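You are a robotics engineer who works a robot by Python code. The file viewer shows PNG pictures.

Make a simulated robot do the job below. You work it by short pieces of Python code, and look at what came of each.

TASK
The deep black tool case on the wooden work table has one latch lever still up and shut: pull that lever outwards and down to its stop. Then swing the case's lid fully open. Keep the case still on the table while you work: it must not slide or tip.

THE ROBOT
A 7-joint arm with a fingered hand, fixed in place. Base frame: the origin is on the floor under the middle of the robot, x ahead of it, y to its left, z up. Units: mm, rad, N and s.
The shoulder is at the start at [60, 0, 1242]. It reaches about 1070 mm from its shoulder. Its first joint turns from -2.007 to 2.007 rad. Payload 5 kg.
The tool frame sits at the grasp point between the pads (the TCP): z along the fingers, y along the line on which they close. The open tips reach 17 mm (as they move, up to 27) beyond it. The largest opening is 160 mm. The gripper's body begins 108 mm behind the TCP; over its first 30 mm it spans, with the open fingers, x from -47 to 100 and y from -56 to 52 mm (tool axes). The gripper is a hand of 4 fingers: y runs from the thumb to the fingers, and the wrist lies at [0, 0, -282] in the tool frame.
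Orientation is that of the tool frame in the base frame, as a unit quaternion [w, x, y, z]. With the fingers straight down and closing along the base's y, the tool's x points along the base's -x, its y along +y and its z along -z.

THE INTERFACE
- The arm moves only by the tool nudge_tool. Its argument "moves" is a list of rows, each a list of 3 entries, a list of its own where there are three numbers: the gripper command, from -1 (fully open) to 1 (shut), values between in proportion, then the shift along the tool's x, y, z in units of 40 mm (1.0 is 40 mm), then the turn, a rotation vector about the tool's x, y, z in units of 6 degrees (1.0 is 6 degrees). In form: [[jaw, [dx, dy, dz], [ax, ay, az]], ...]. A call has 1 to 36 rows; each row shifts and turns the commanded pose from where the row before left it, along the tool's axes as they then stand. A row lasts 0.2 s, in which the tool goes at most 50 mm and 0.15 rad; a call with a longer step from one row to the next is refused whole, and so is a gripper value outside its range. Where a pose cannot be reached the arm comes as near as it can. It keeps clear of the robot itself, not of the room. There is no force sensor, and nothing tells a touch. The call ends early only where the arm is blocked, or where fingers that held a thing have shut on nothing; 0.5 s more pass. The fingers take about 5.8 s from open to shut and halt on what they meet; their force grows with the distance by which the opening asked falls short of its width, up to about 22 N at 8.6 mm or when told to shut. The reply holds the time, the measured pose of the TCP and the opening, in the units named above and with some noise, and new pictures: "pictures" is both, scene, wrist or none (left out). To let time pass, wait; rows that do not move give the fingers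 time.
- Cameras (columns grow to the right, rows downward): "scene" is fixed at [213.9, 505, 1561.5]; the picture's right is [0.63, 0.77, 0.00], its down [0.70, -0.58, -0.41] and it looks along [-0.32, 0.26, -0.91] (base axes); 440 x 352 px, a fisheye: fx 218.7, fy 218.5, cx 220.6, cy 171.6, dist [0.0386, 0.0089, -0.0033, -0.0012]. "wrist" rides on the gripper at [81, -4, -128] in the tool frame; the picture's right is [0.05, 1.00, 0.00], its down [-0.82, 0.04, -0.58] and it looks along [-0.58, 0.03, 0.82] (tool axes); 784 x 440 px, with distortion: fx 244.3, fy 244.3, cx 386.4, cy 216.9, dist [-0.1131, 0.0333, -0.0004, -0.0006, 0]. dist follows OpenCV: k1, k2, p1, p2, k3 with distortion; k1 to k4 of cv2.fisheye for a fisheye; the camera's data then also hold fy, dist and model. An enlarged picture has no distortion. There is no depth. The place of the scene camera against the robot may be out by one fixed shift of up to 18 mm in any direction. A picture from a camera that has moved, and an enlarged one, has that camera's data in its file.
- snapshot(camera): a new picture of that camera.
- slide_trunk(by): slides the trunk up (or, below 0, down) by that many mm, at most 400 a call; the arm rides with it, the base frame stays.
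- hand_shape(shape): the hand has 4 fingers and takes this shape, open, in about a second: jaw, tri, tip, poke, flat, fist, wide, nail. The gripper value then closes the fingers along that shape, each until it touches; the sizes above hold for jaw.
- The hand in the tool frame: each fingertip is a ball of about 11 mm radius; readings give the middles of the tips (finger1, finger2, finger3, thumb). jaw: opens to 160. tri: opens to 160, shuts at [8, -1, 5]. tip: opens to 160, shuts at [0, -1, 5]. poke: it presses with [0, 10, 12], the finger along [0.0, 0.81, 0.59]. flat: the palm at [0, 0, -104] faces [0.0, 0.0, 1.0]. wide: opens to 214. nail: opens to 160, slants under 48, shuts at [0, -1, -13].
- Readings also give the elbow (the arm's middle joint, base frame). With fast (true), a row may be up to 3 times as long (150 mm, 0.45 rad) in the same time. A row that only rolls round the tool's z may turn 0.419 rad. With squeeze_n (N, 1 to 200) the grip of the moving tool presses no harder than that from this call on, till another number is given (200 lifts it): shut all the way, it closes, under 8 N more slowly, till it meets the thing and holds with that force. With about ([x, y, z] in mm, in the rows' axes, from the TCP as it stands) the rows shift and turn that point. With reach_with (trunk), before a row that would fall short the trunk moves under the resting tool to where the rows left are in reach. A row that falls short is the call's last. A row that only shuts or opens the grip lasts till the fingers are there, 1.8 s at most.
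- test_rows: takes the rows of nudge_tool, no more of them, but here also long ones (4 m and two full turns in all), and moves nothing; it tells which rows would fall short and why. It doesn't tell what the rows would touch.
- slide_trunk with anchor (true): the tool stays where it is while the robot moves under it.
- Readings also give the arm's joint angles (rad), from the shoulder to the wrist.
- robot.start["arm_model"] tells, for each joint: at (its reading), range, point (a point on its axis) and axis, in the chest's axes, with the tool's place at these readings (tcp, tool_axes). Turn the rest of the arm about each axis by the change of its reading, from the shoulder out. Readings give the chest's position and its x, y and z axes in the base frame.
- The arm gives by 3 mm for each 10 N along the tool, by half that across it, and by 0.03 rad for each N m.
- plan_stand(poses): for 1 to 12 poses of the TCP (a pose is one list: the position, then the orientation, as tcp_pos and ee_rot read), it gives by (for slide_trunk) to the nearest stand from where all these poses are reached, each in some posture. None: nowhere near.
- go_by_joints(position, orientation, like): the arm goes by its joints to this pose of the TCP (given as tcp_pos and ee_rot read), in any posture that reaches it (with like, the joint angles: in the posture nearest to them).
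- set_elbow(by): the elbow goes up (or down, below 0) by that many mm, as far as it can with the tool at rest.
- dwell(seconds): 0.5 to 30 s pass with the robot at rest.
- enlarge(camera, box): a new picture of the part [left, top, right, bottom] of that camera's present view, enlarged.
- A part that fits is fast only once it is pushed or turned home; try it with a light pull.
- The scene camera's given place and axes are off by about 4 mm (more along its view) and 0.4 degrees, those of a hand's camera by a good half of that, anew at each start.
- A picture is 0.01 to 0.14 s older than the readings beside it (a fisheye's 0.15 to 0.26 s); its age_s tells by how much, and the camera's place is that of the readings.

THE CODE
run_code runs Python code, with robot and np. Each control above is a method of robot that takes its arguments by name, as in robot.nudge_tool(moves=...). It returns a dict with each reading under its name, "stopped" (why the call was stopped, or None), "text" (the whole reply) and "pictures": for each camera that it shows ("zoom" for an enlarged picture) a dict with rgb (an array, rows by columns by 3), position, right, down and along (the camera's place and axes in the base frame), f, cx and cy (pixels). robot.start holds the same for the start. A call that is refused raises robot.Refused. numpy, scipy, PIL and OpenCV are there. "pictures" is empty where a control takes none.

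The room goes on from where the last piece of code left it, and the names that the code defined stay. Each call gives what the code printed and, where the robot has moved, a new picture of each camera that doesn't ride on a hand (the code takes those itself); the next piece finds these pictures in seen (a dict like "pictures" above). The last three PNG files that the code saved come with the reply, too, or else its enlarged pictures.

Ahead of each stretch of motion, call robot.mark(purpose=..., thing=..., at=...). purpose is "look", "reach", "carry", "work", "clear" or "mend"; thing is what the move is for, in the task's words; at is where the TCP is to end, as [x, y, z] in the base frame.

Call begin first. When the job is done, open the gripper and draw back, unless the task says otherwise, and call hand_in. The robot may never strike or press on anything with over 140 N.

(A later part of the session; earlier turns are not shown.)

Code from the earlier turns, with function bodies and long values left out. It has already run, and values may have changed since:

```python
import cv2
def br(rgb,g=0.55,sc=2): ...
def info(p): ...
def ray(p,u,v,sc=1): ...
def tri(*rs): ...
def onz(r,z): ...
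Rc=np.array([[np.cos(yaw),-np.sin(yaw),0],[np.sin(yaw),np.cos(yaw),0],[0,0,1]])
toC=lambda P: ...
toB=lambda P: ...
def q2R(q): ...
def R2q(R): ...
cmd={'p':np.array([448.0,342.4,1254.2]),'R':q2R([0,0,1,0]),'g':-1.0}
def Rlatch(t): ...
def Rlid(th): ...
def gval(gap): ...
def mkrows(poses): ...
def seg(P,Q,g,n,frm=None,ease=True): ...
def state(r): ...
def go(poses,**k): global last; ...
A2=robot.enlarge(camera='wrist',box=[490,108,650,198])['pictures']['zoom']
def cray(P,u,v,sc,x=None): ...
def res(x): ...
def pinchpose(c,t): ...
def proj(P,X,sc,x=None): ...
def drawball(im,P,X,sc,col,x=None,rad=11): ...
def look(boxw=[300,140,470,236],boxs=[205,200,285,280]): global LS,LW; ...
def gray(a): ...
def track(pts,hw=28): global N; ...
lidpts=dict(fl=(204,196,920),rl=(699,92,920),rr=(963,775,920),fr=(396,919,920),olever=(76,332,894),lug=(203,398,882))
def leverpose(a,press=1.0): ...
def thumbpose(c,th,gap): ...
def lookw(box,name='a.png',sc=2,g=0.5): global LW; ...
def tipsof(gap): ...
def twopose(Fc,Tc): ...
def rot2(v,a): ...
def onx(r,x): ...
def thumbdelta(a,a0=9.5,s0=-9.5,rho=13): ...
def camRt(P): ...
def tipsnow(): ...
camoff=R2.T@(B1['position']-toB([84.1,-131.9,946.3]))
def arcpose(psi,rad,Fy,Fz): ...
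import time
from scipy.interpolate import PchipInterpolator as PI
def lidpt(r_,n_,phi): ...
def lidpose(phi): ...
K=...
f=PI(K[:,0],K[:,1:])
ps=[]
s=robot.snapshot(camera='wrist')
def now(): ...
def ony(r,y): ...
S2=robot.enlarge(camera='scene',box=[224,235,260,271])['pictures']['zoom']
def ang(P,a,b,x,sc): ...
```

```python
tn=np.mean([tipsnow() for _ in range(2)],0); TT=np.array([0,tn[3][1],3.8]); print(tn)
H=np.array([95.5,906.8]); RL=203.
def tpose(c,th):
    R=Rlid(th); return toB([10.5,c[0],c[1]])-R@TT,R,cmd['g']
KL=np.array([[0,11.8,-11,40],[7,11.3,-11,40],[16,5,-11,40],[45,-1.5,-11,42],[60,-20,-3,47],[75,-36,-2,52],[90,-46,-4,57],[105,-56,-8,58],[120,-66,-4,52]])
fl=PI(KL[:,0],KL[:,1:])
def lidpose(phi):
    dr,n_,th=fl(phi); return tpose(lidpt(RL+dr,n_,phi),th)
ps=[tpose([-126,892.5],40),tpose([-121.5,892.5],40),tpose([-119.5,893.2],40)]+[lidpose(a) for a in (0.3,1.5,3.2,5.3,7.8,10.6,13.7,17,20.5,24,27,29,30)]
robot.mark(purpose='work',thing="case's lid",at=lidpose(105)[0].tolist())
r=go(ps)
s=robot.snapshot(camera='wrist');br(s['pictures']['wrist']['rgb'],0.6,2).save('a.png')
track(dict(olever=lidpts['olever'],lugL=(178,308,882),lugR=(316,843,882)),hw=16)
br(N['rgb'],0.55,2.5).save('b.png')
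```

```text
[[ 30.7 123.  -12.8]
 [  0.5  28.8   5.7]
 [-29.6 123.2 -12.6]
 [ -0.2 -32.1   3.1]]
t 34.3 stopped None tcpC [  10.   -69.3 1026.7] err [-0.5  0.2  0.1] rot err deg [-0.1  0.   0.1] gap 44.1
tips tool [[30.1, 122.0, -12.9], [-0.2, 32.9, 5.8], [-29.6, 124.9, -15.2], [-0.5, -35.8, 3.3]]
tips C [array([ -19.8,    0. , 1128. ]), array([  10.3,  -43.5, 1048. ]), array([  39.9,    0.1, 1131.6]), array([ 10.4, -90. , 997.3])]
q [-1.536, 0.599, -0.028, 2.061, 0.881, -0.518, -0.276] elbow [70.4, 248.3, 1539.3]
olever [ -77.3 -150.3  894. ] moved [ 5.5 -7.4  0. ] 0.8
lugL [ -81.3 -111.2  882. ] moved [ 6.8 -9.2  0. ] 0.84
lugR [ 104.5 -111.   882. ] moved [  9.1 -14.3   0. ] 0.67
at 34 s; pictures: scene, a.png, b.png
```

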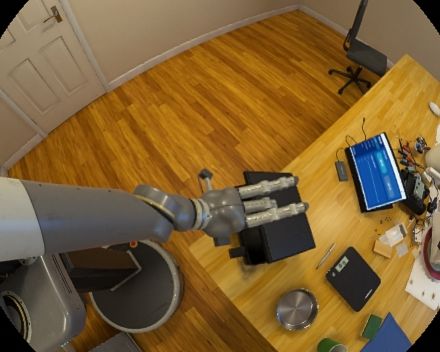

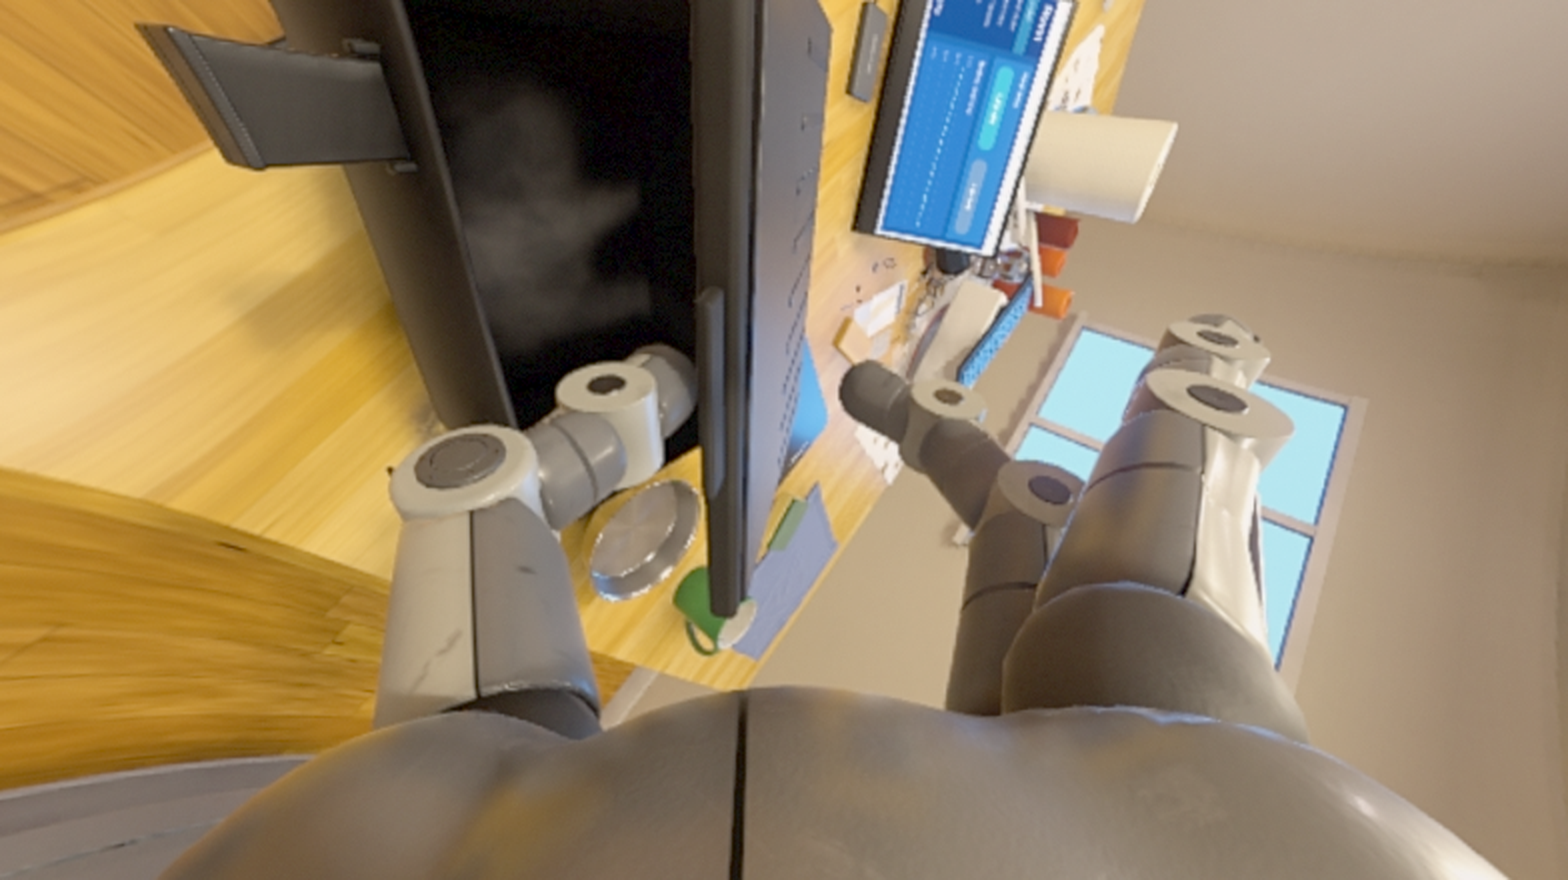

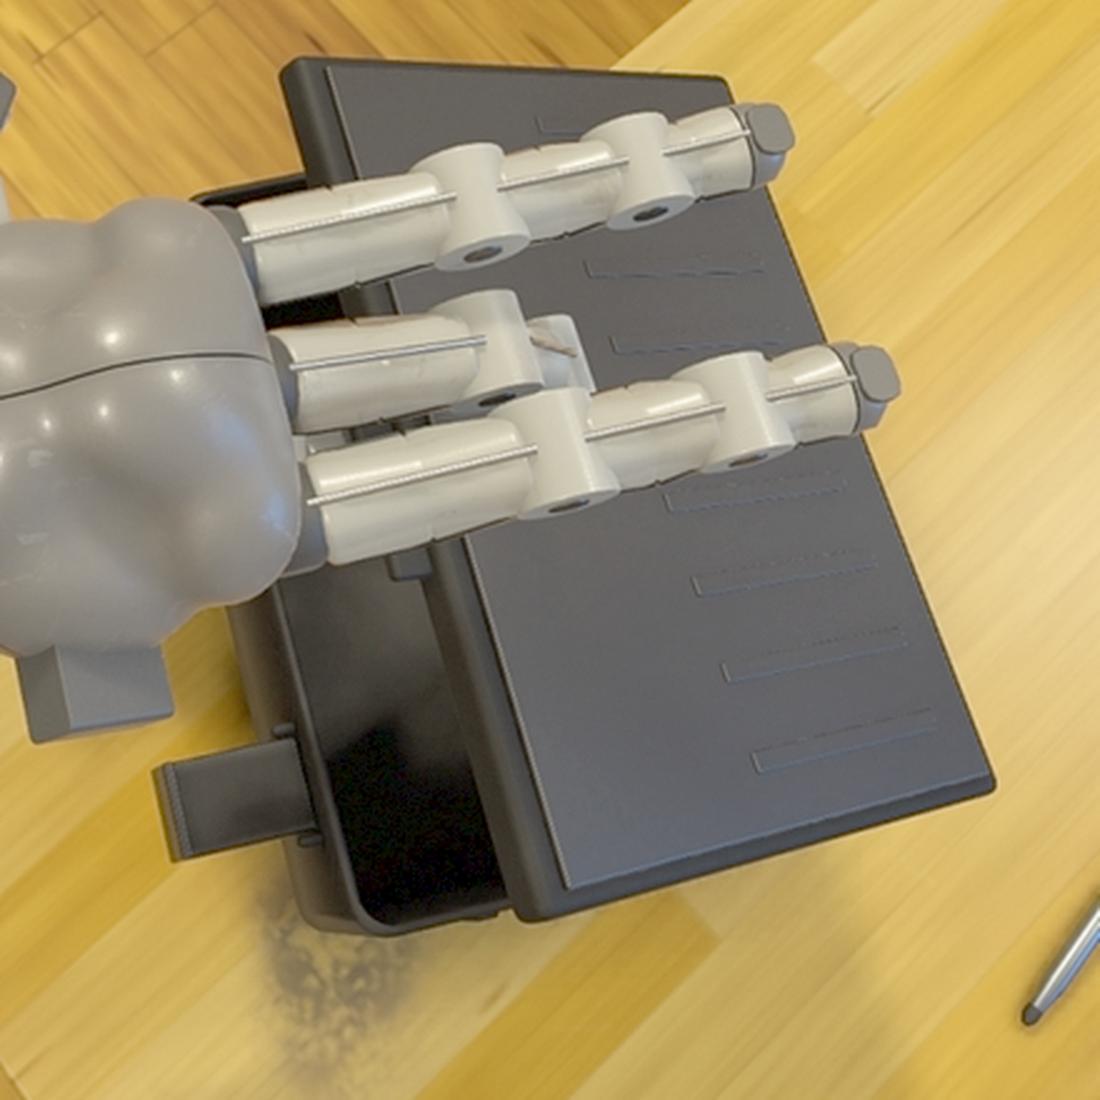

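```python
def lidang(u,v,x=129.6,P=None,sc=2.5):
    X=onx(cray(P or N,u,v,sc),x); a=X[1:]-H; b=np.array([-100.4,920.3])-H
    print(X,'radius',np.linalg.norm(a),np.linalg.norm(b),'angle',np.degrees(np.arctan2(a[1],-a[0])-np.arctan2(b[1],-b[0])))
lidang(328,67,-109.3)
N30=N
TT=np.array([0,-35.3,3.8])
KL=np.array([[30,1,-13.5,40],[45,-5,-11,42],[60,-22,-5,47],[75,-39,-4,52],[90,-51,-6,57],[105,-62,-10,58],[120,-74,-4,52]])
fl=PI(KL[:,0],KL[:,1:])
r=go([lidpose(a) for a in (31.5,34,37.5,41.5,45.5,49.5,53.5,57.5,61.5,65.5,69,72,74,75)])
def lookall():
    global N
    s=robot.snapshot(camera='wrist');br(s['pictures']['wrist']['rgb'],0.6,2).save('a.png')
    N=robot.enlarge(camera='scene',box=[212,165,322,275])['pictures']['zoom'];N['cam']='s'
    br(N['rgb'],0.55,2.5).save('b.png')
lookall()
```

```text
[-109.3  -62.3 1012.9] radius 190.14240890080802 196.36460984607183 angle 29.965824547153133
t 38.1 stopped None tcpC [   9.6   73.8 1088.7] err [-0.9 -0.9 -0.2] rot err deg [ 0.1 -0.2 -0. ] gap 44.1
tips tool [[30.1, 122.0, -12.9], [-0.2, 32.9, 5.8], [-30.0, 123.8, -15.0], [-0.2, -35.7, 4.5]]
tips C [array([ -20.7,  162.1, 1173.8]), array([   9.8,  103.3, 1104.4]), array([  39.4,  162.1, 1176.7]), array([   9.8,   48.4, 1063.2])]
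q [-1.141, 0.789, 0.396, 1.41, 2.292, -0.586, -1.972] elbow [172.1, 278.2, 1488.1]
at 38 s; pictures: scene, a.png, b.png
```

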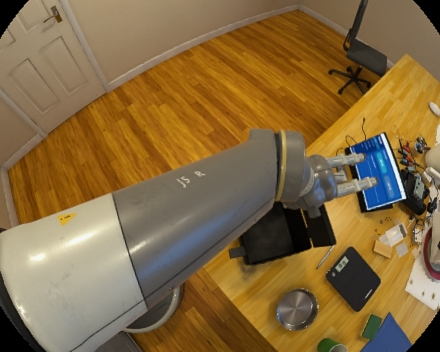

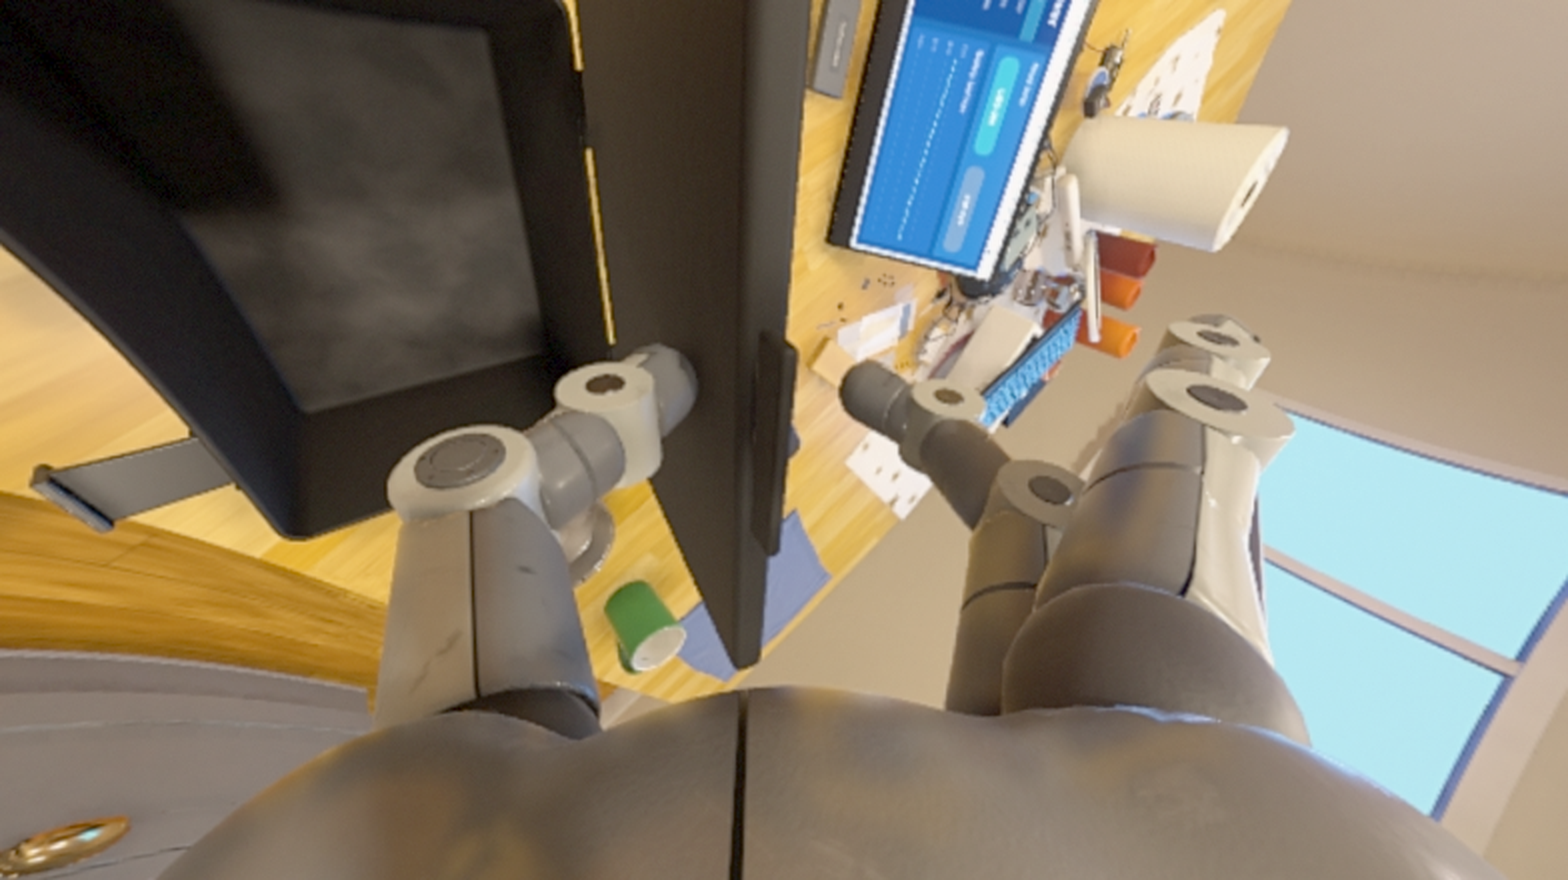

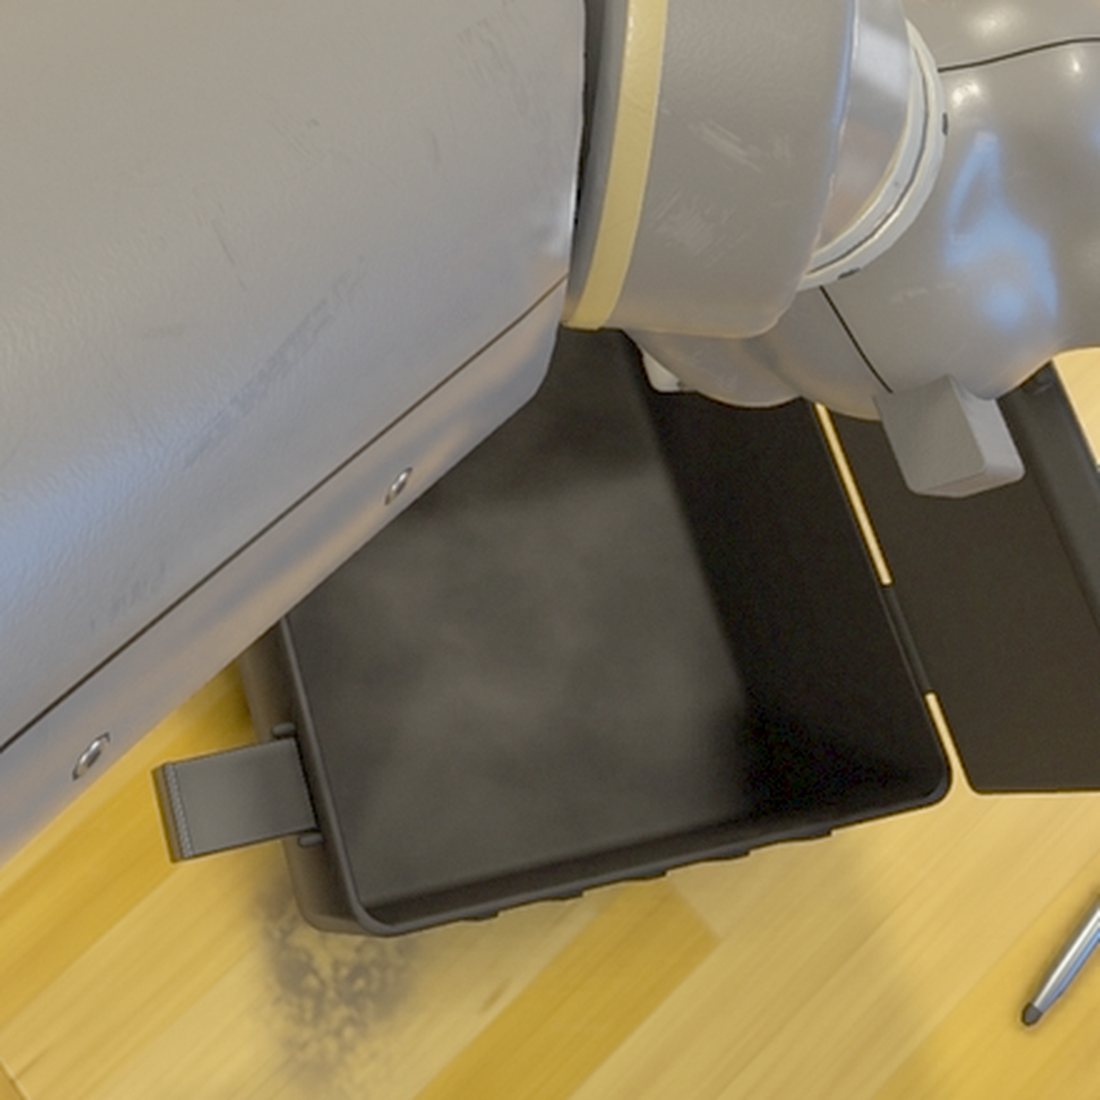

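```python
KL=np.array([[77.5,-39.5,-11,52],[90,-50,-11,56],[105,-62,-11,58],[112,-66,-11,57]])
fl=PI(KL[:,0],KL[:,1:])
t=robot.test_rows(moves=mkrows([lidpose(a) for a in np.arange(79,112,2.5)])); print(t['text'])
G75=gray(N['rgb']); N75=N
def casemove():
    G=gray(N['rgb']); hw=22;m=40
    for n,(u,v,z) in dict(lever=(180,855,890),foot=(305,918,746),rimFR=(375,928,905),rimRR=(935,795,905)).items():
        T=G75[v-hw:v+hw+1,u-hw:u+hw+1]
        M=cv2.matchTemplate(G[v-hw-m:v+hw+m+1,u-hw-m:u+hw+m+1],T,cv2.TM_CCOEFF_NORMED); _,sc,_,(i,j)=cv2.minMaxLoc(M)
        print(n,toC(onz(cray(N,u+i-m,v+j-m,2.5),z))-toC(onz(cray(N,u,v,2.5),z)),round(sc,2))
t=robot.test_rows(moves=mkrows([lidpose(a) for a in (79,81.5,84,86.5,89,91,93,94)]))
if 'every row is in reach' in t['text']:
    r=go([lidpose(a) for a in (79,81.5,84,86.5,89,91,93,94)])
    lookall(); casemove()
    S3=robot.enlarge(camera='scene',box=[280,180,370,270])['pictures']['zoom'];S3['cam']='s'; br(S3['rgb'],0.5,2).save('c.png')
```

```text
every row is in reach
fingertips at the last pose, as now bent (base frame): [[307.0, 964.0, 1138.0], [304.0, 893.0, 1073.0], [361.0, 938.0, 1140.0], [278.0, 842.0, 1037.0]]
t 40.1 stopped None tcpC [  10.5  122.9 1077.4] err [ 0.   0.5 -2. ] rot err deg [0.1 0.1 0.1] gap 44.1
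tips tool [[30.1, 122.0, -12.9], [-0.2, 32.9, 5.8], [-30.0, 123.8, -15.0], [-0.2, -35.7, 4.5]]
tips C [array([ -19.4,  218. , 1155. ]), array([  10.8,  153.6, 1090.5]), array([  40.7,  218.3, 1157.6]), array([  10.7,   95.5, 1054.1])]
q [-1.096, 0.986, 0.541, 1.077, 2.468, -0.834, -2.171] elbow [198.8, 313.6, 1427.4]
lever [-14.5  -9.8   0. ] 0.39
foot [ 10.1 -18.7   0. ] 0.48
rimFR [-12.6  -8.    0. ] 0.34
rimRR [0. 0. 0.] 1.0
at 40 s; pictures: scene, a.png, b.png, c.png
```

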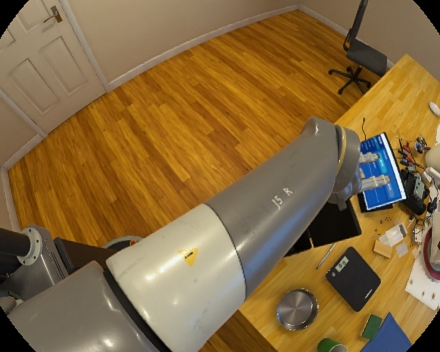

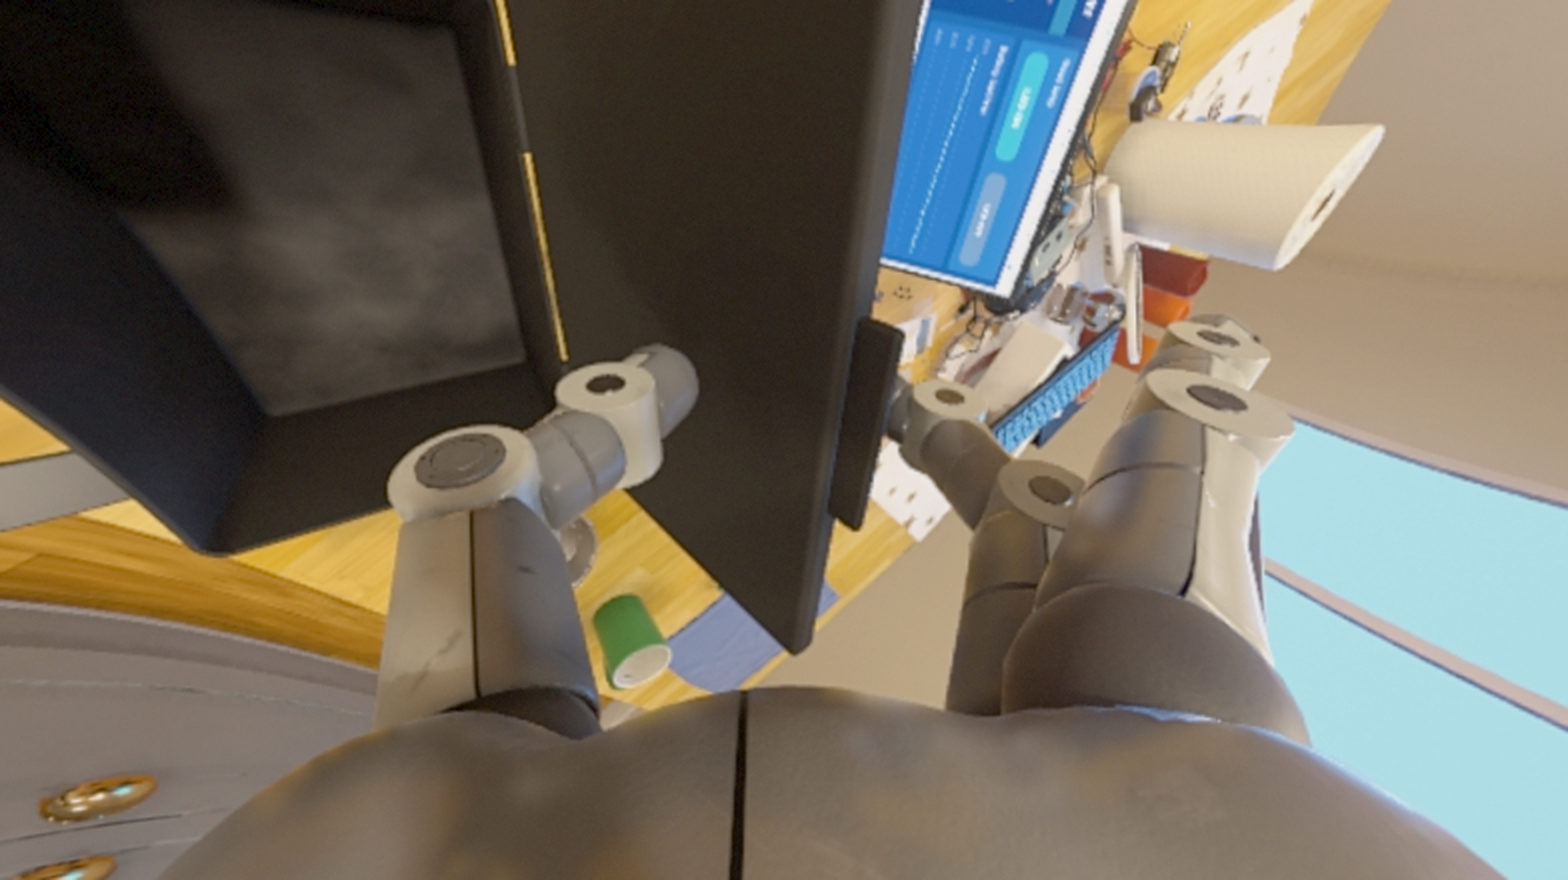

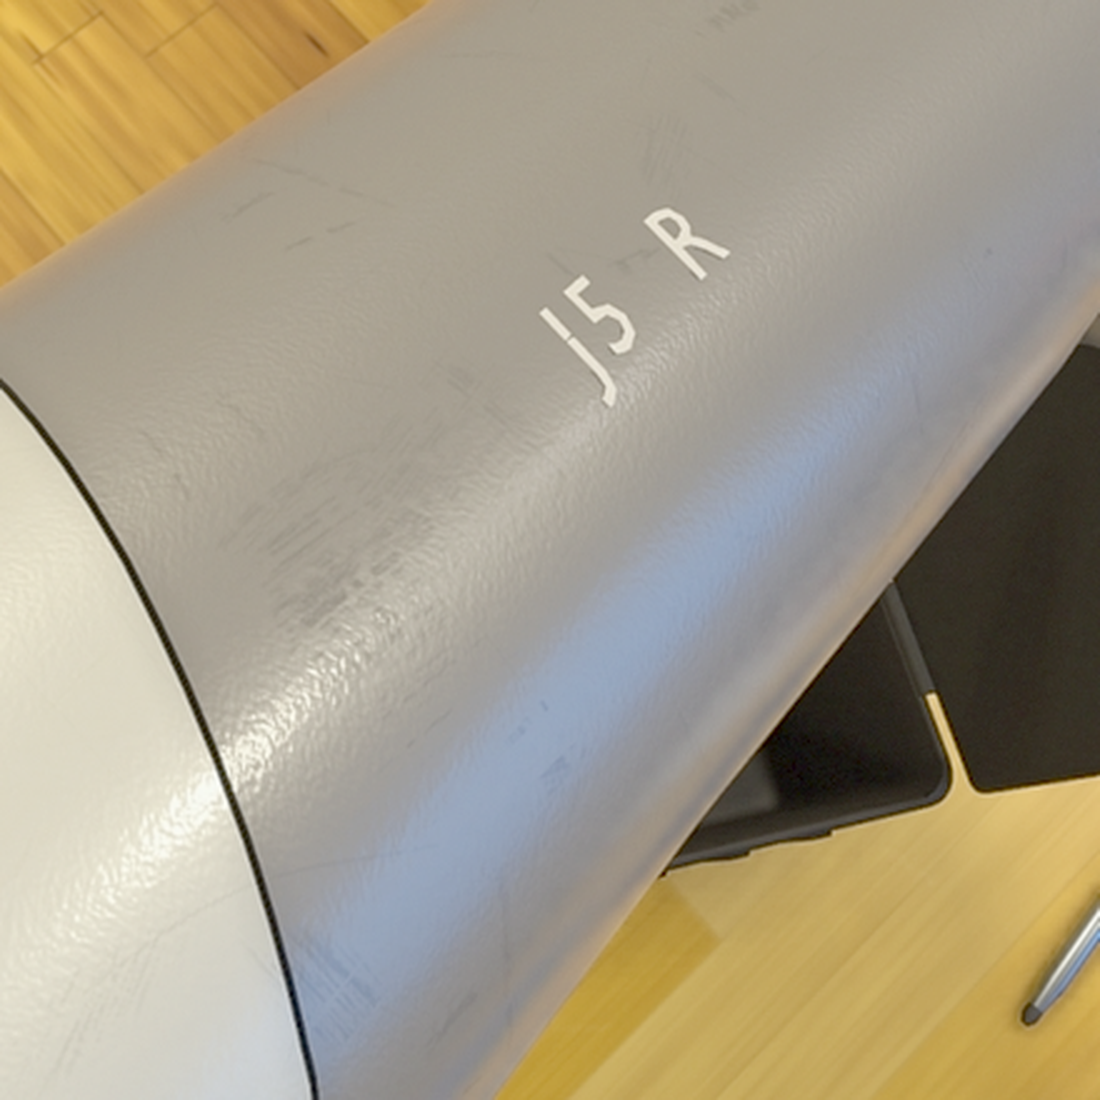

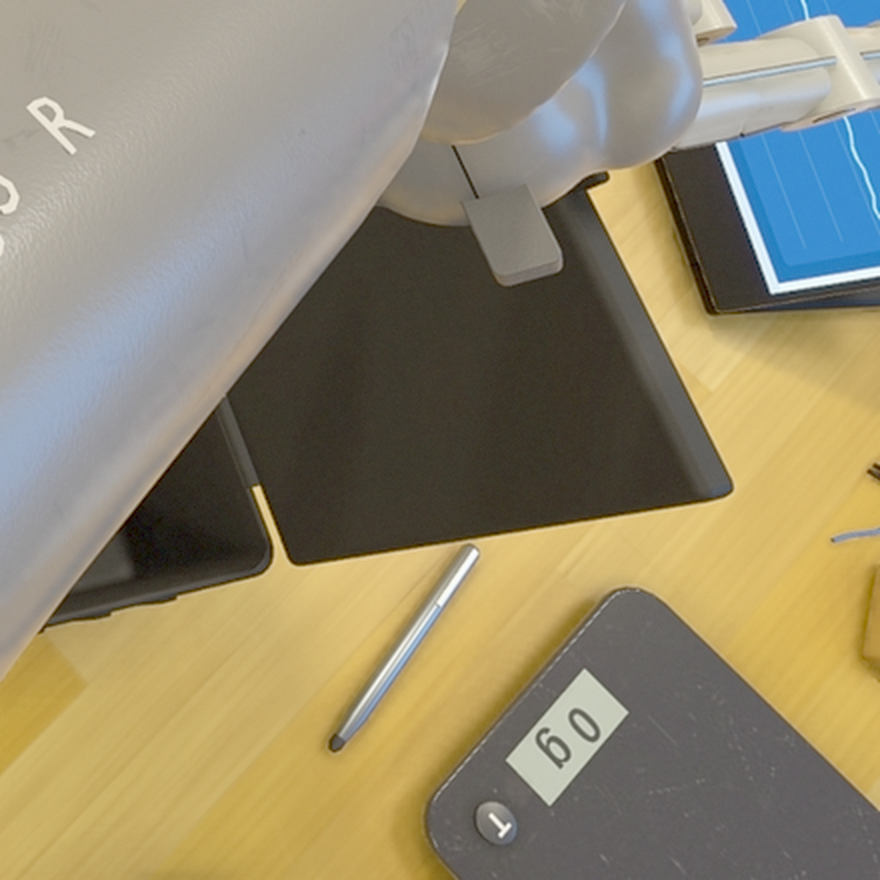

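```python
def lidmeas():
    lookw([330,130,530,290],name='a.png',sc=2,g=0.45); LW['Rt']=camRt(LW)
    tcp=LW['position']-LW['Rt']@camoff
    for n,i in (('finger',1),('thumb',3)):
        c=toC(tcp+LW['Rt']@np.array(last['fingertips'][i]))[1:]-H; print(n,'radius',round(np.linalg.norm(c),1),'angle',round(np.degrees(np.arctan2(c[1],-c[0])),1))
def pang(P,u,v,sc,x):
    X=onx(cray(P,u,v,sc),x); c=X[1:]-H; print(X,'radius',round(np.linalg.norm(c),1),'angle',round(np.degrees(np.arctan2(c[1],-c[0])),1))
lidmeas()
WW=robot.snapshot(camera='wrist')['pictures']['wrist'];WW['cam']='w';WW['Rt']=camRt(WW)
pang(WW,897,331,2,-24); pang(WW,855,529,2,45); pang(WW,860,319,2,-24); pang(WW,831,514,2,45)
```

```text
finger radius 194.2 angle 107.5
thumb radius 148.7 angle 90.2
[ -24.   137.  1111.5] radius 208.8 angle 101.5
[  45.   137.5 1110.3] radius 207.8 angle 101.7
[ -24.   133.8 1101.7] radius 198.6 angle 101.1
[  45.   135.2 1100.8] radius 198.0 angle 101.6
at 40 s; pictures: a.png
```

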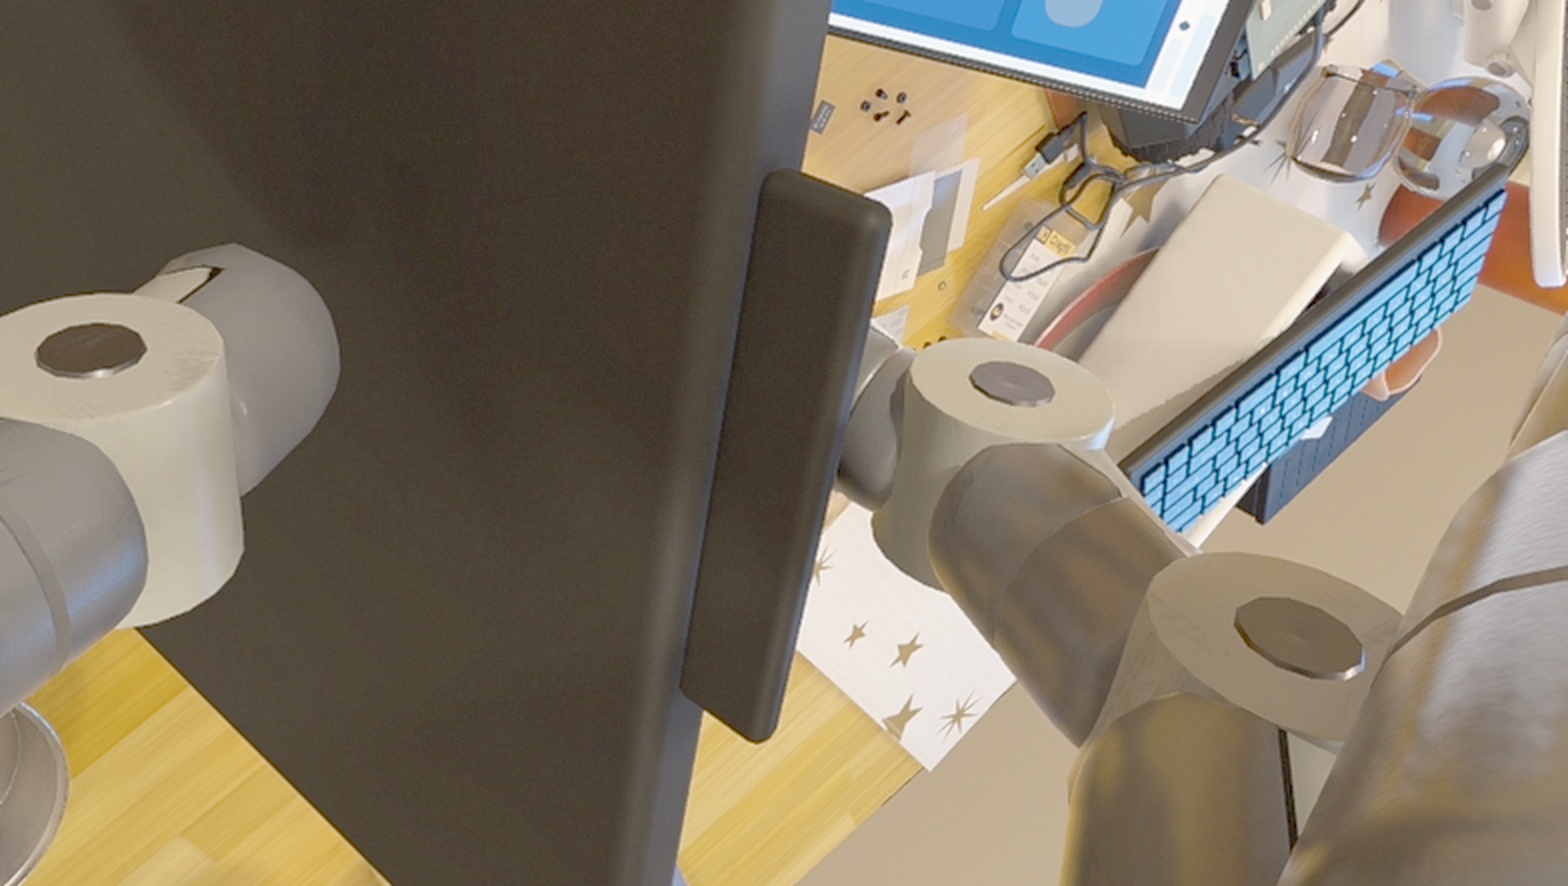

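```python
def fpose(fa,fr,th,gap):
    c=lidpt(fr,0,fa); R=Rlid(th); P=toB([10.5,c[0],c[1]])-R@tipsof(gap)[0]
    t=toC(P+R@tipsof(gap)[1])[1:]-H
    return (P,R,gval(gap)),(round(np.linalg.norm(t)),round(np.degrees(np.arctan2(t[1],-t[0])),1))
ps=[]
for s_ in np.linspace(0,1,9)[1:]:
    T,ti=fpose(107.3+11.7*s_,195.5-2.5*min(1,2*s_),56.8+3*s_,45+32*s_); ps.append(T); print(ti)
t=robot.test_rows(moves=mkrows(ps)); print(t['text'])
if 'every row is in reach' in t['text']:
    robot.mark(purpose='work',thing="case's lid",at=ps[-1][0].tolist())
    r=go(ps); time.sleep(1.0)
    lookall(); casemove(); lidmeas()
    WW=robot.snapshot(camera='wrist')['pictures']['wrist'];WW['cam']='w';WW['Rt']=camRt(WW); br(WW['rgb'],0.55,2).save('b.png')
    S4=robot.enlarge(camera='scene',box=[295,175,395,275])['pictures']['zoom'];S4['cam']='s'; br(S4['rgb'],0.5,2).save('c.png')
```

```text
(147, np.float64(90.6))
(143, np.float64(90.9))
(139, np.float64(91.2))
(135, np.float64(91.6))
(131, np.float64(92.0))
(128, np.float64(92.3))
(124, np.float64(92.7))
(120, np.float64(93.1))
every row is in reach
fingertips at the last pose, as now bent (base frame): [[300.0, 950.0, 1128.0], [296.0, 877.0, 1067.0], [354.0, 924.0, 1131.0], [269.0, 824.0, 1034.0]]
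t 42.3 stopped None tcpC [   9.3  145.4 1055.4] err [-1.2  1.5 -0.8] rot err deg [ 0.2  0.  -0.1] gap 76.6
tips tool [[30.1, 122.0, -12.9], [0.1, 48.9, 5.9], [-30.0, 123.8, -15.0], [0.5, -51.1, 4.2]]
tips C [array([ -20.9,  244.6, 1127.6]), array([   9.2,  190.7, 1074.8]), array([  39.2,  245.2, 1130.3]), array([   8.9,  103.3, 1026.2])]
q [-1.121, 1.126, 0.592, 0.855, 2.536, -0.972, -2.251] elbow [198.0, 336.7, 1376.1]
lever [8.8 8.  0. ] 0.82
foot [7.3 2.  0. ] -0.06
rimFR [12.8  5.5  0. ] 0.13
rimRR [0. 0. 0.] 1.0
finger radius 192.2 angle 119.3
thumb radius 119.2 angle 93.2
at 42 s; pictures: scene, a.png, b.png, c.png
```

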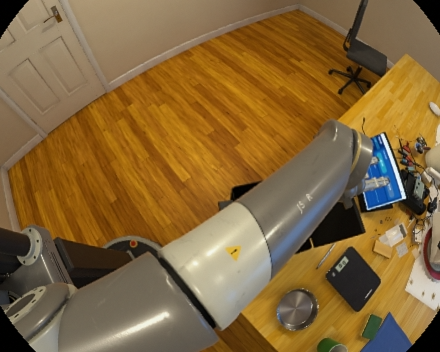

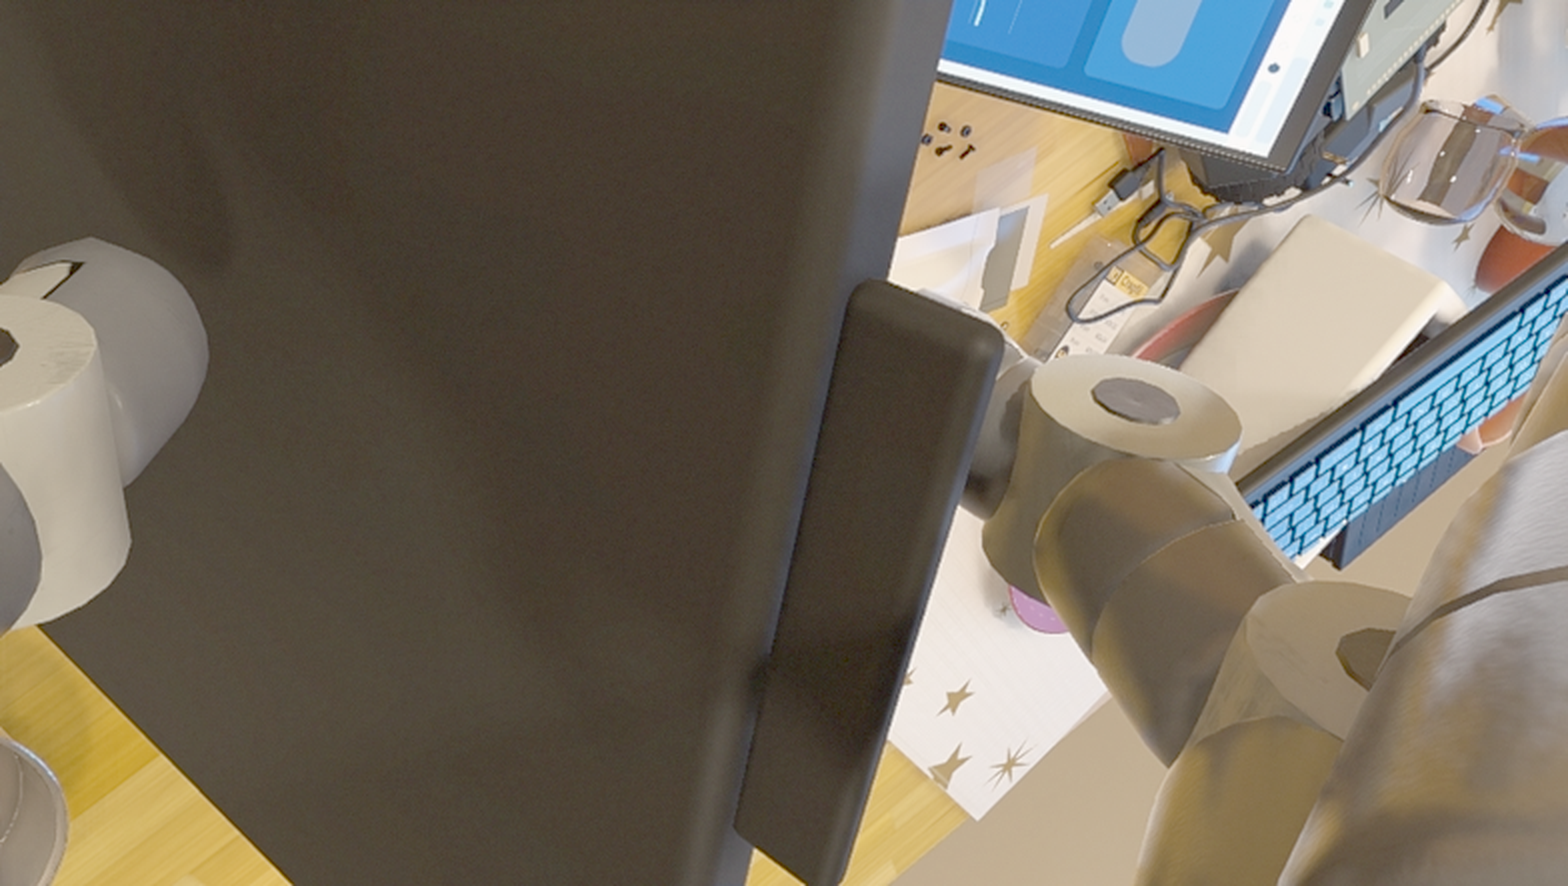

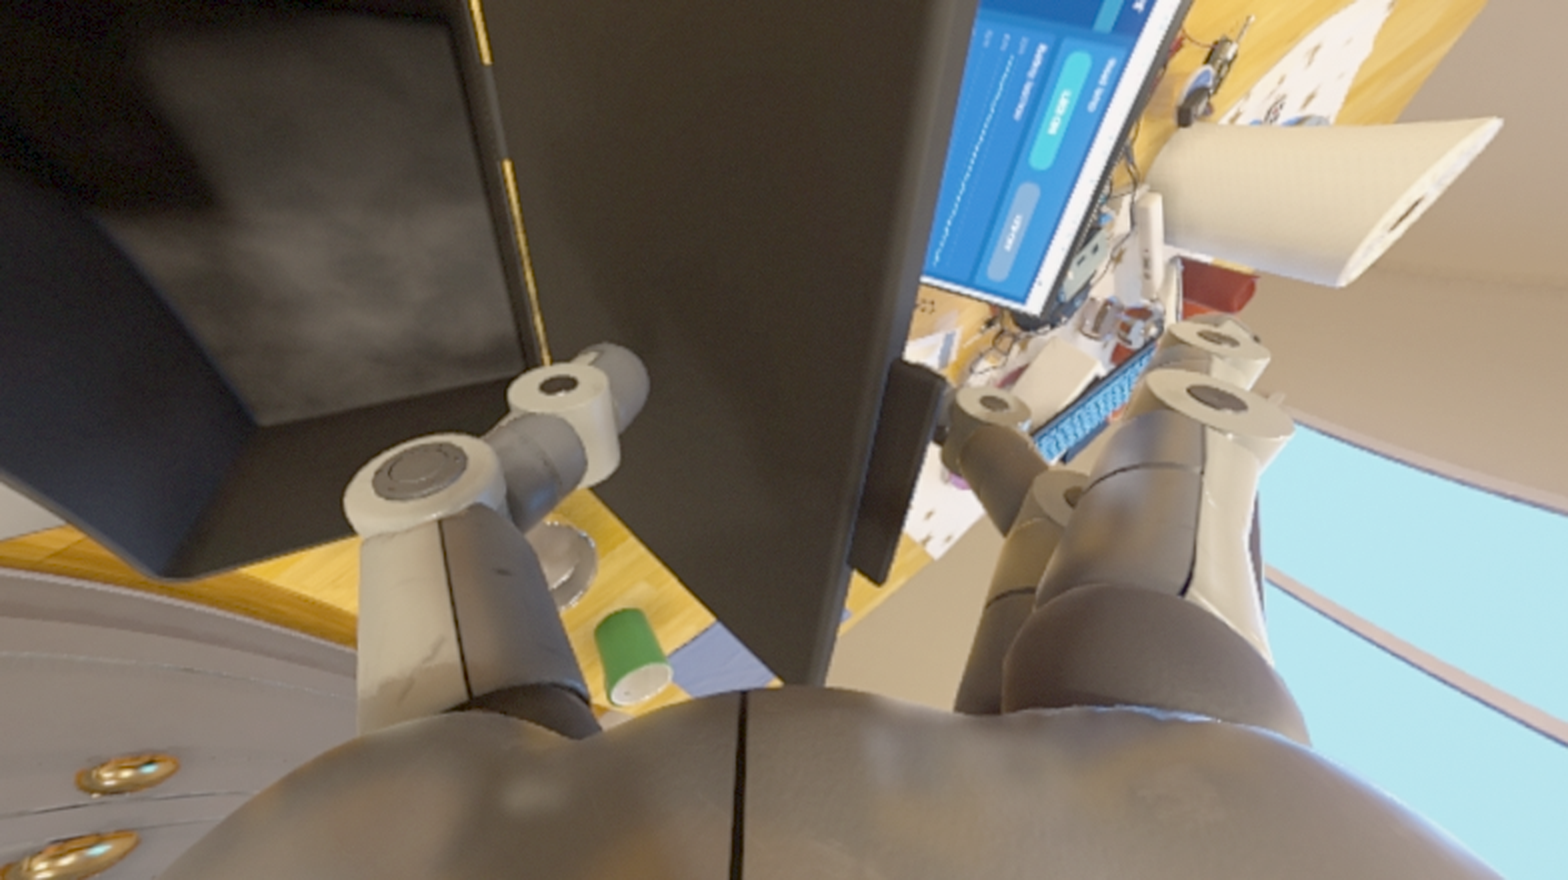

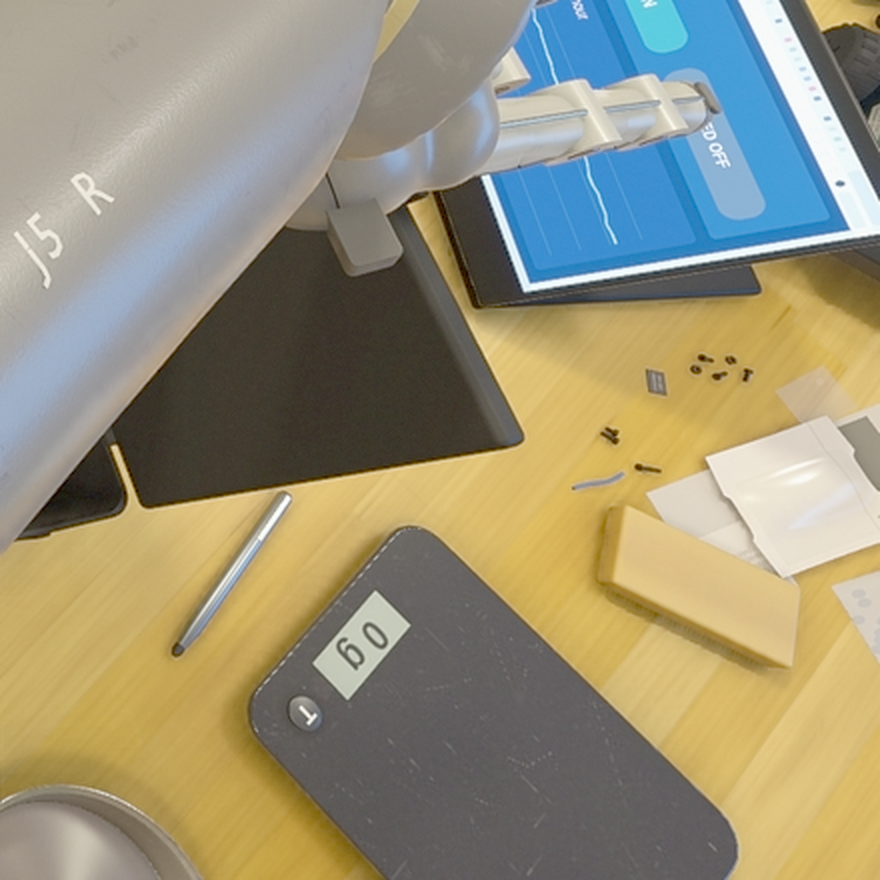

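```python
pang(WW,942,380,2,-24); pang(WW,878,585,2,45); pang(WW,892,360,2,-24); pang(WW,850,567,2,45)
now()
```

```text
[ -24.   152.2 1108.7] radius 209.7 angle 105.7
[  45.   152.8 1106.4] radius 207.6 angle 106.0
[ -24.   148.6 1097.5] radius 197.9 angle 105.6
[  45.   149.6 1097.1] radius 197.8 angle 105.9
tcp err [-0.2  0.4 -1.2] tips [ 0.3 48.7  6.6] [ -0.2 -50.9   4.2] finger [  10.   189.7 1073.6] thumb [  10.5  102.4 1025.9]
at 42 s; pictures: scene
```

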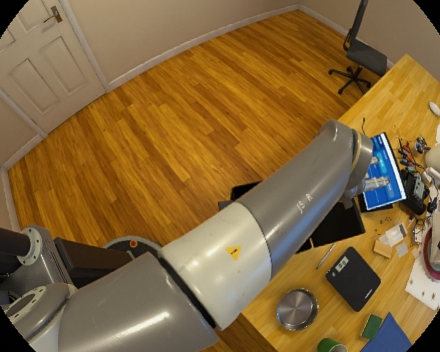

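```python
c0=toC(cmd['p']); B=np.array([c0,c0+[0,-8,115],c0+[0,-60,130],[40,-130,1190]])
ps=[]
for i in range(1,17):
    s_=0.5-0.5*np.cos(np.pi*i/16)
    c=(1-s_)**3*B[0]+3*(1-s_)**2*s_*B[1]+3*(1-s_)*s_**2*B[2]+s_**3*B[3]
    ps.append((toB(c),cmd['R'],-1.0))
print([toC(P+Q@tipsof(77)[0])[1:] for P,Q,_ in ps])
t=robot.test_rows(moves=mkrows(ps)); print(t['text'])
if 'every row is in reach' in t['text']:
    robot.mark(purpose='clear',thing="case's lid",at=ps[-1][0].tolist())
    r=go(ps); time.sleep(1.0)
    lookall(); casemove()
    S5=robot.enlarge(camera='scene',box=[295,175,395,275])['pictures']['zoom'];S5['cam']='s'; br(S5['rgb'],0.5,2).save('c.png')
```

```text
[array([ 188.8, 1078.9]), array([ 188. , 1088.3]), array([ 186. , 1102.6]), array([ 182.4, 1120. ]), array([ 175.9, 1138.4]), array([ 165.6, 1156.1]), array([ 150.3, 1171.6]), array([ 129.3, 1184.2]), array([ 102.4, 1193.6]), array([  70.4, 1200.1]), array([  35.1, 1204.2]), array([  -0.9, 1206.7]), array([ -34.1, 1208.1]), array([ -61.1, 1208.9]), array([ -78.7, 1209.3]), array([ -84.8, 1209.4])]
every row is in reach
fingertips at the last pose, as now bent (base frame): [[202.0, 693.0, 1262.0], [205.0, 632.0, 1209.0], [256.0, 666.0, 1265.0], [165.0, 554.0, 1161.0]]
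t 45.9 stopped None tcpC [  39.4 -129.4 1189.7] err [-0.6  0.6 -0.3] rot err deg [ 0.  -0.1  0. ] gap 158.8
tips tool [[30.1, 122.0, -12.9], [-0.3, 89.9, 6.0], [-30.0, 123.8, -15.0], [-0.2, -92.2, 4.0]]
tips C [array([   9.3,  -30.4, 1262.1]), array([  39.7,  -48.7, 1229.7]), array([  69.4,  -30. , 1264.9]), array([  39.5, -207.1, 1139.9])]
q [-0.691, 0.295, 0.866, 1.941, 2.585, -0.726, -2.044] elbow [147.2, 111.0, 1606.3]
lever [0. 0. 0.] 1.0
foot [0. 0. 0.] 1.0
rimFR [0. 0. 0.] 1.0
rimRR [0. 0. 0.] 1.0
at 46 s; pictures: scene, a.png, b.png, c.png
```

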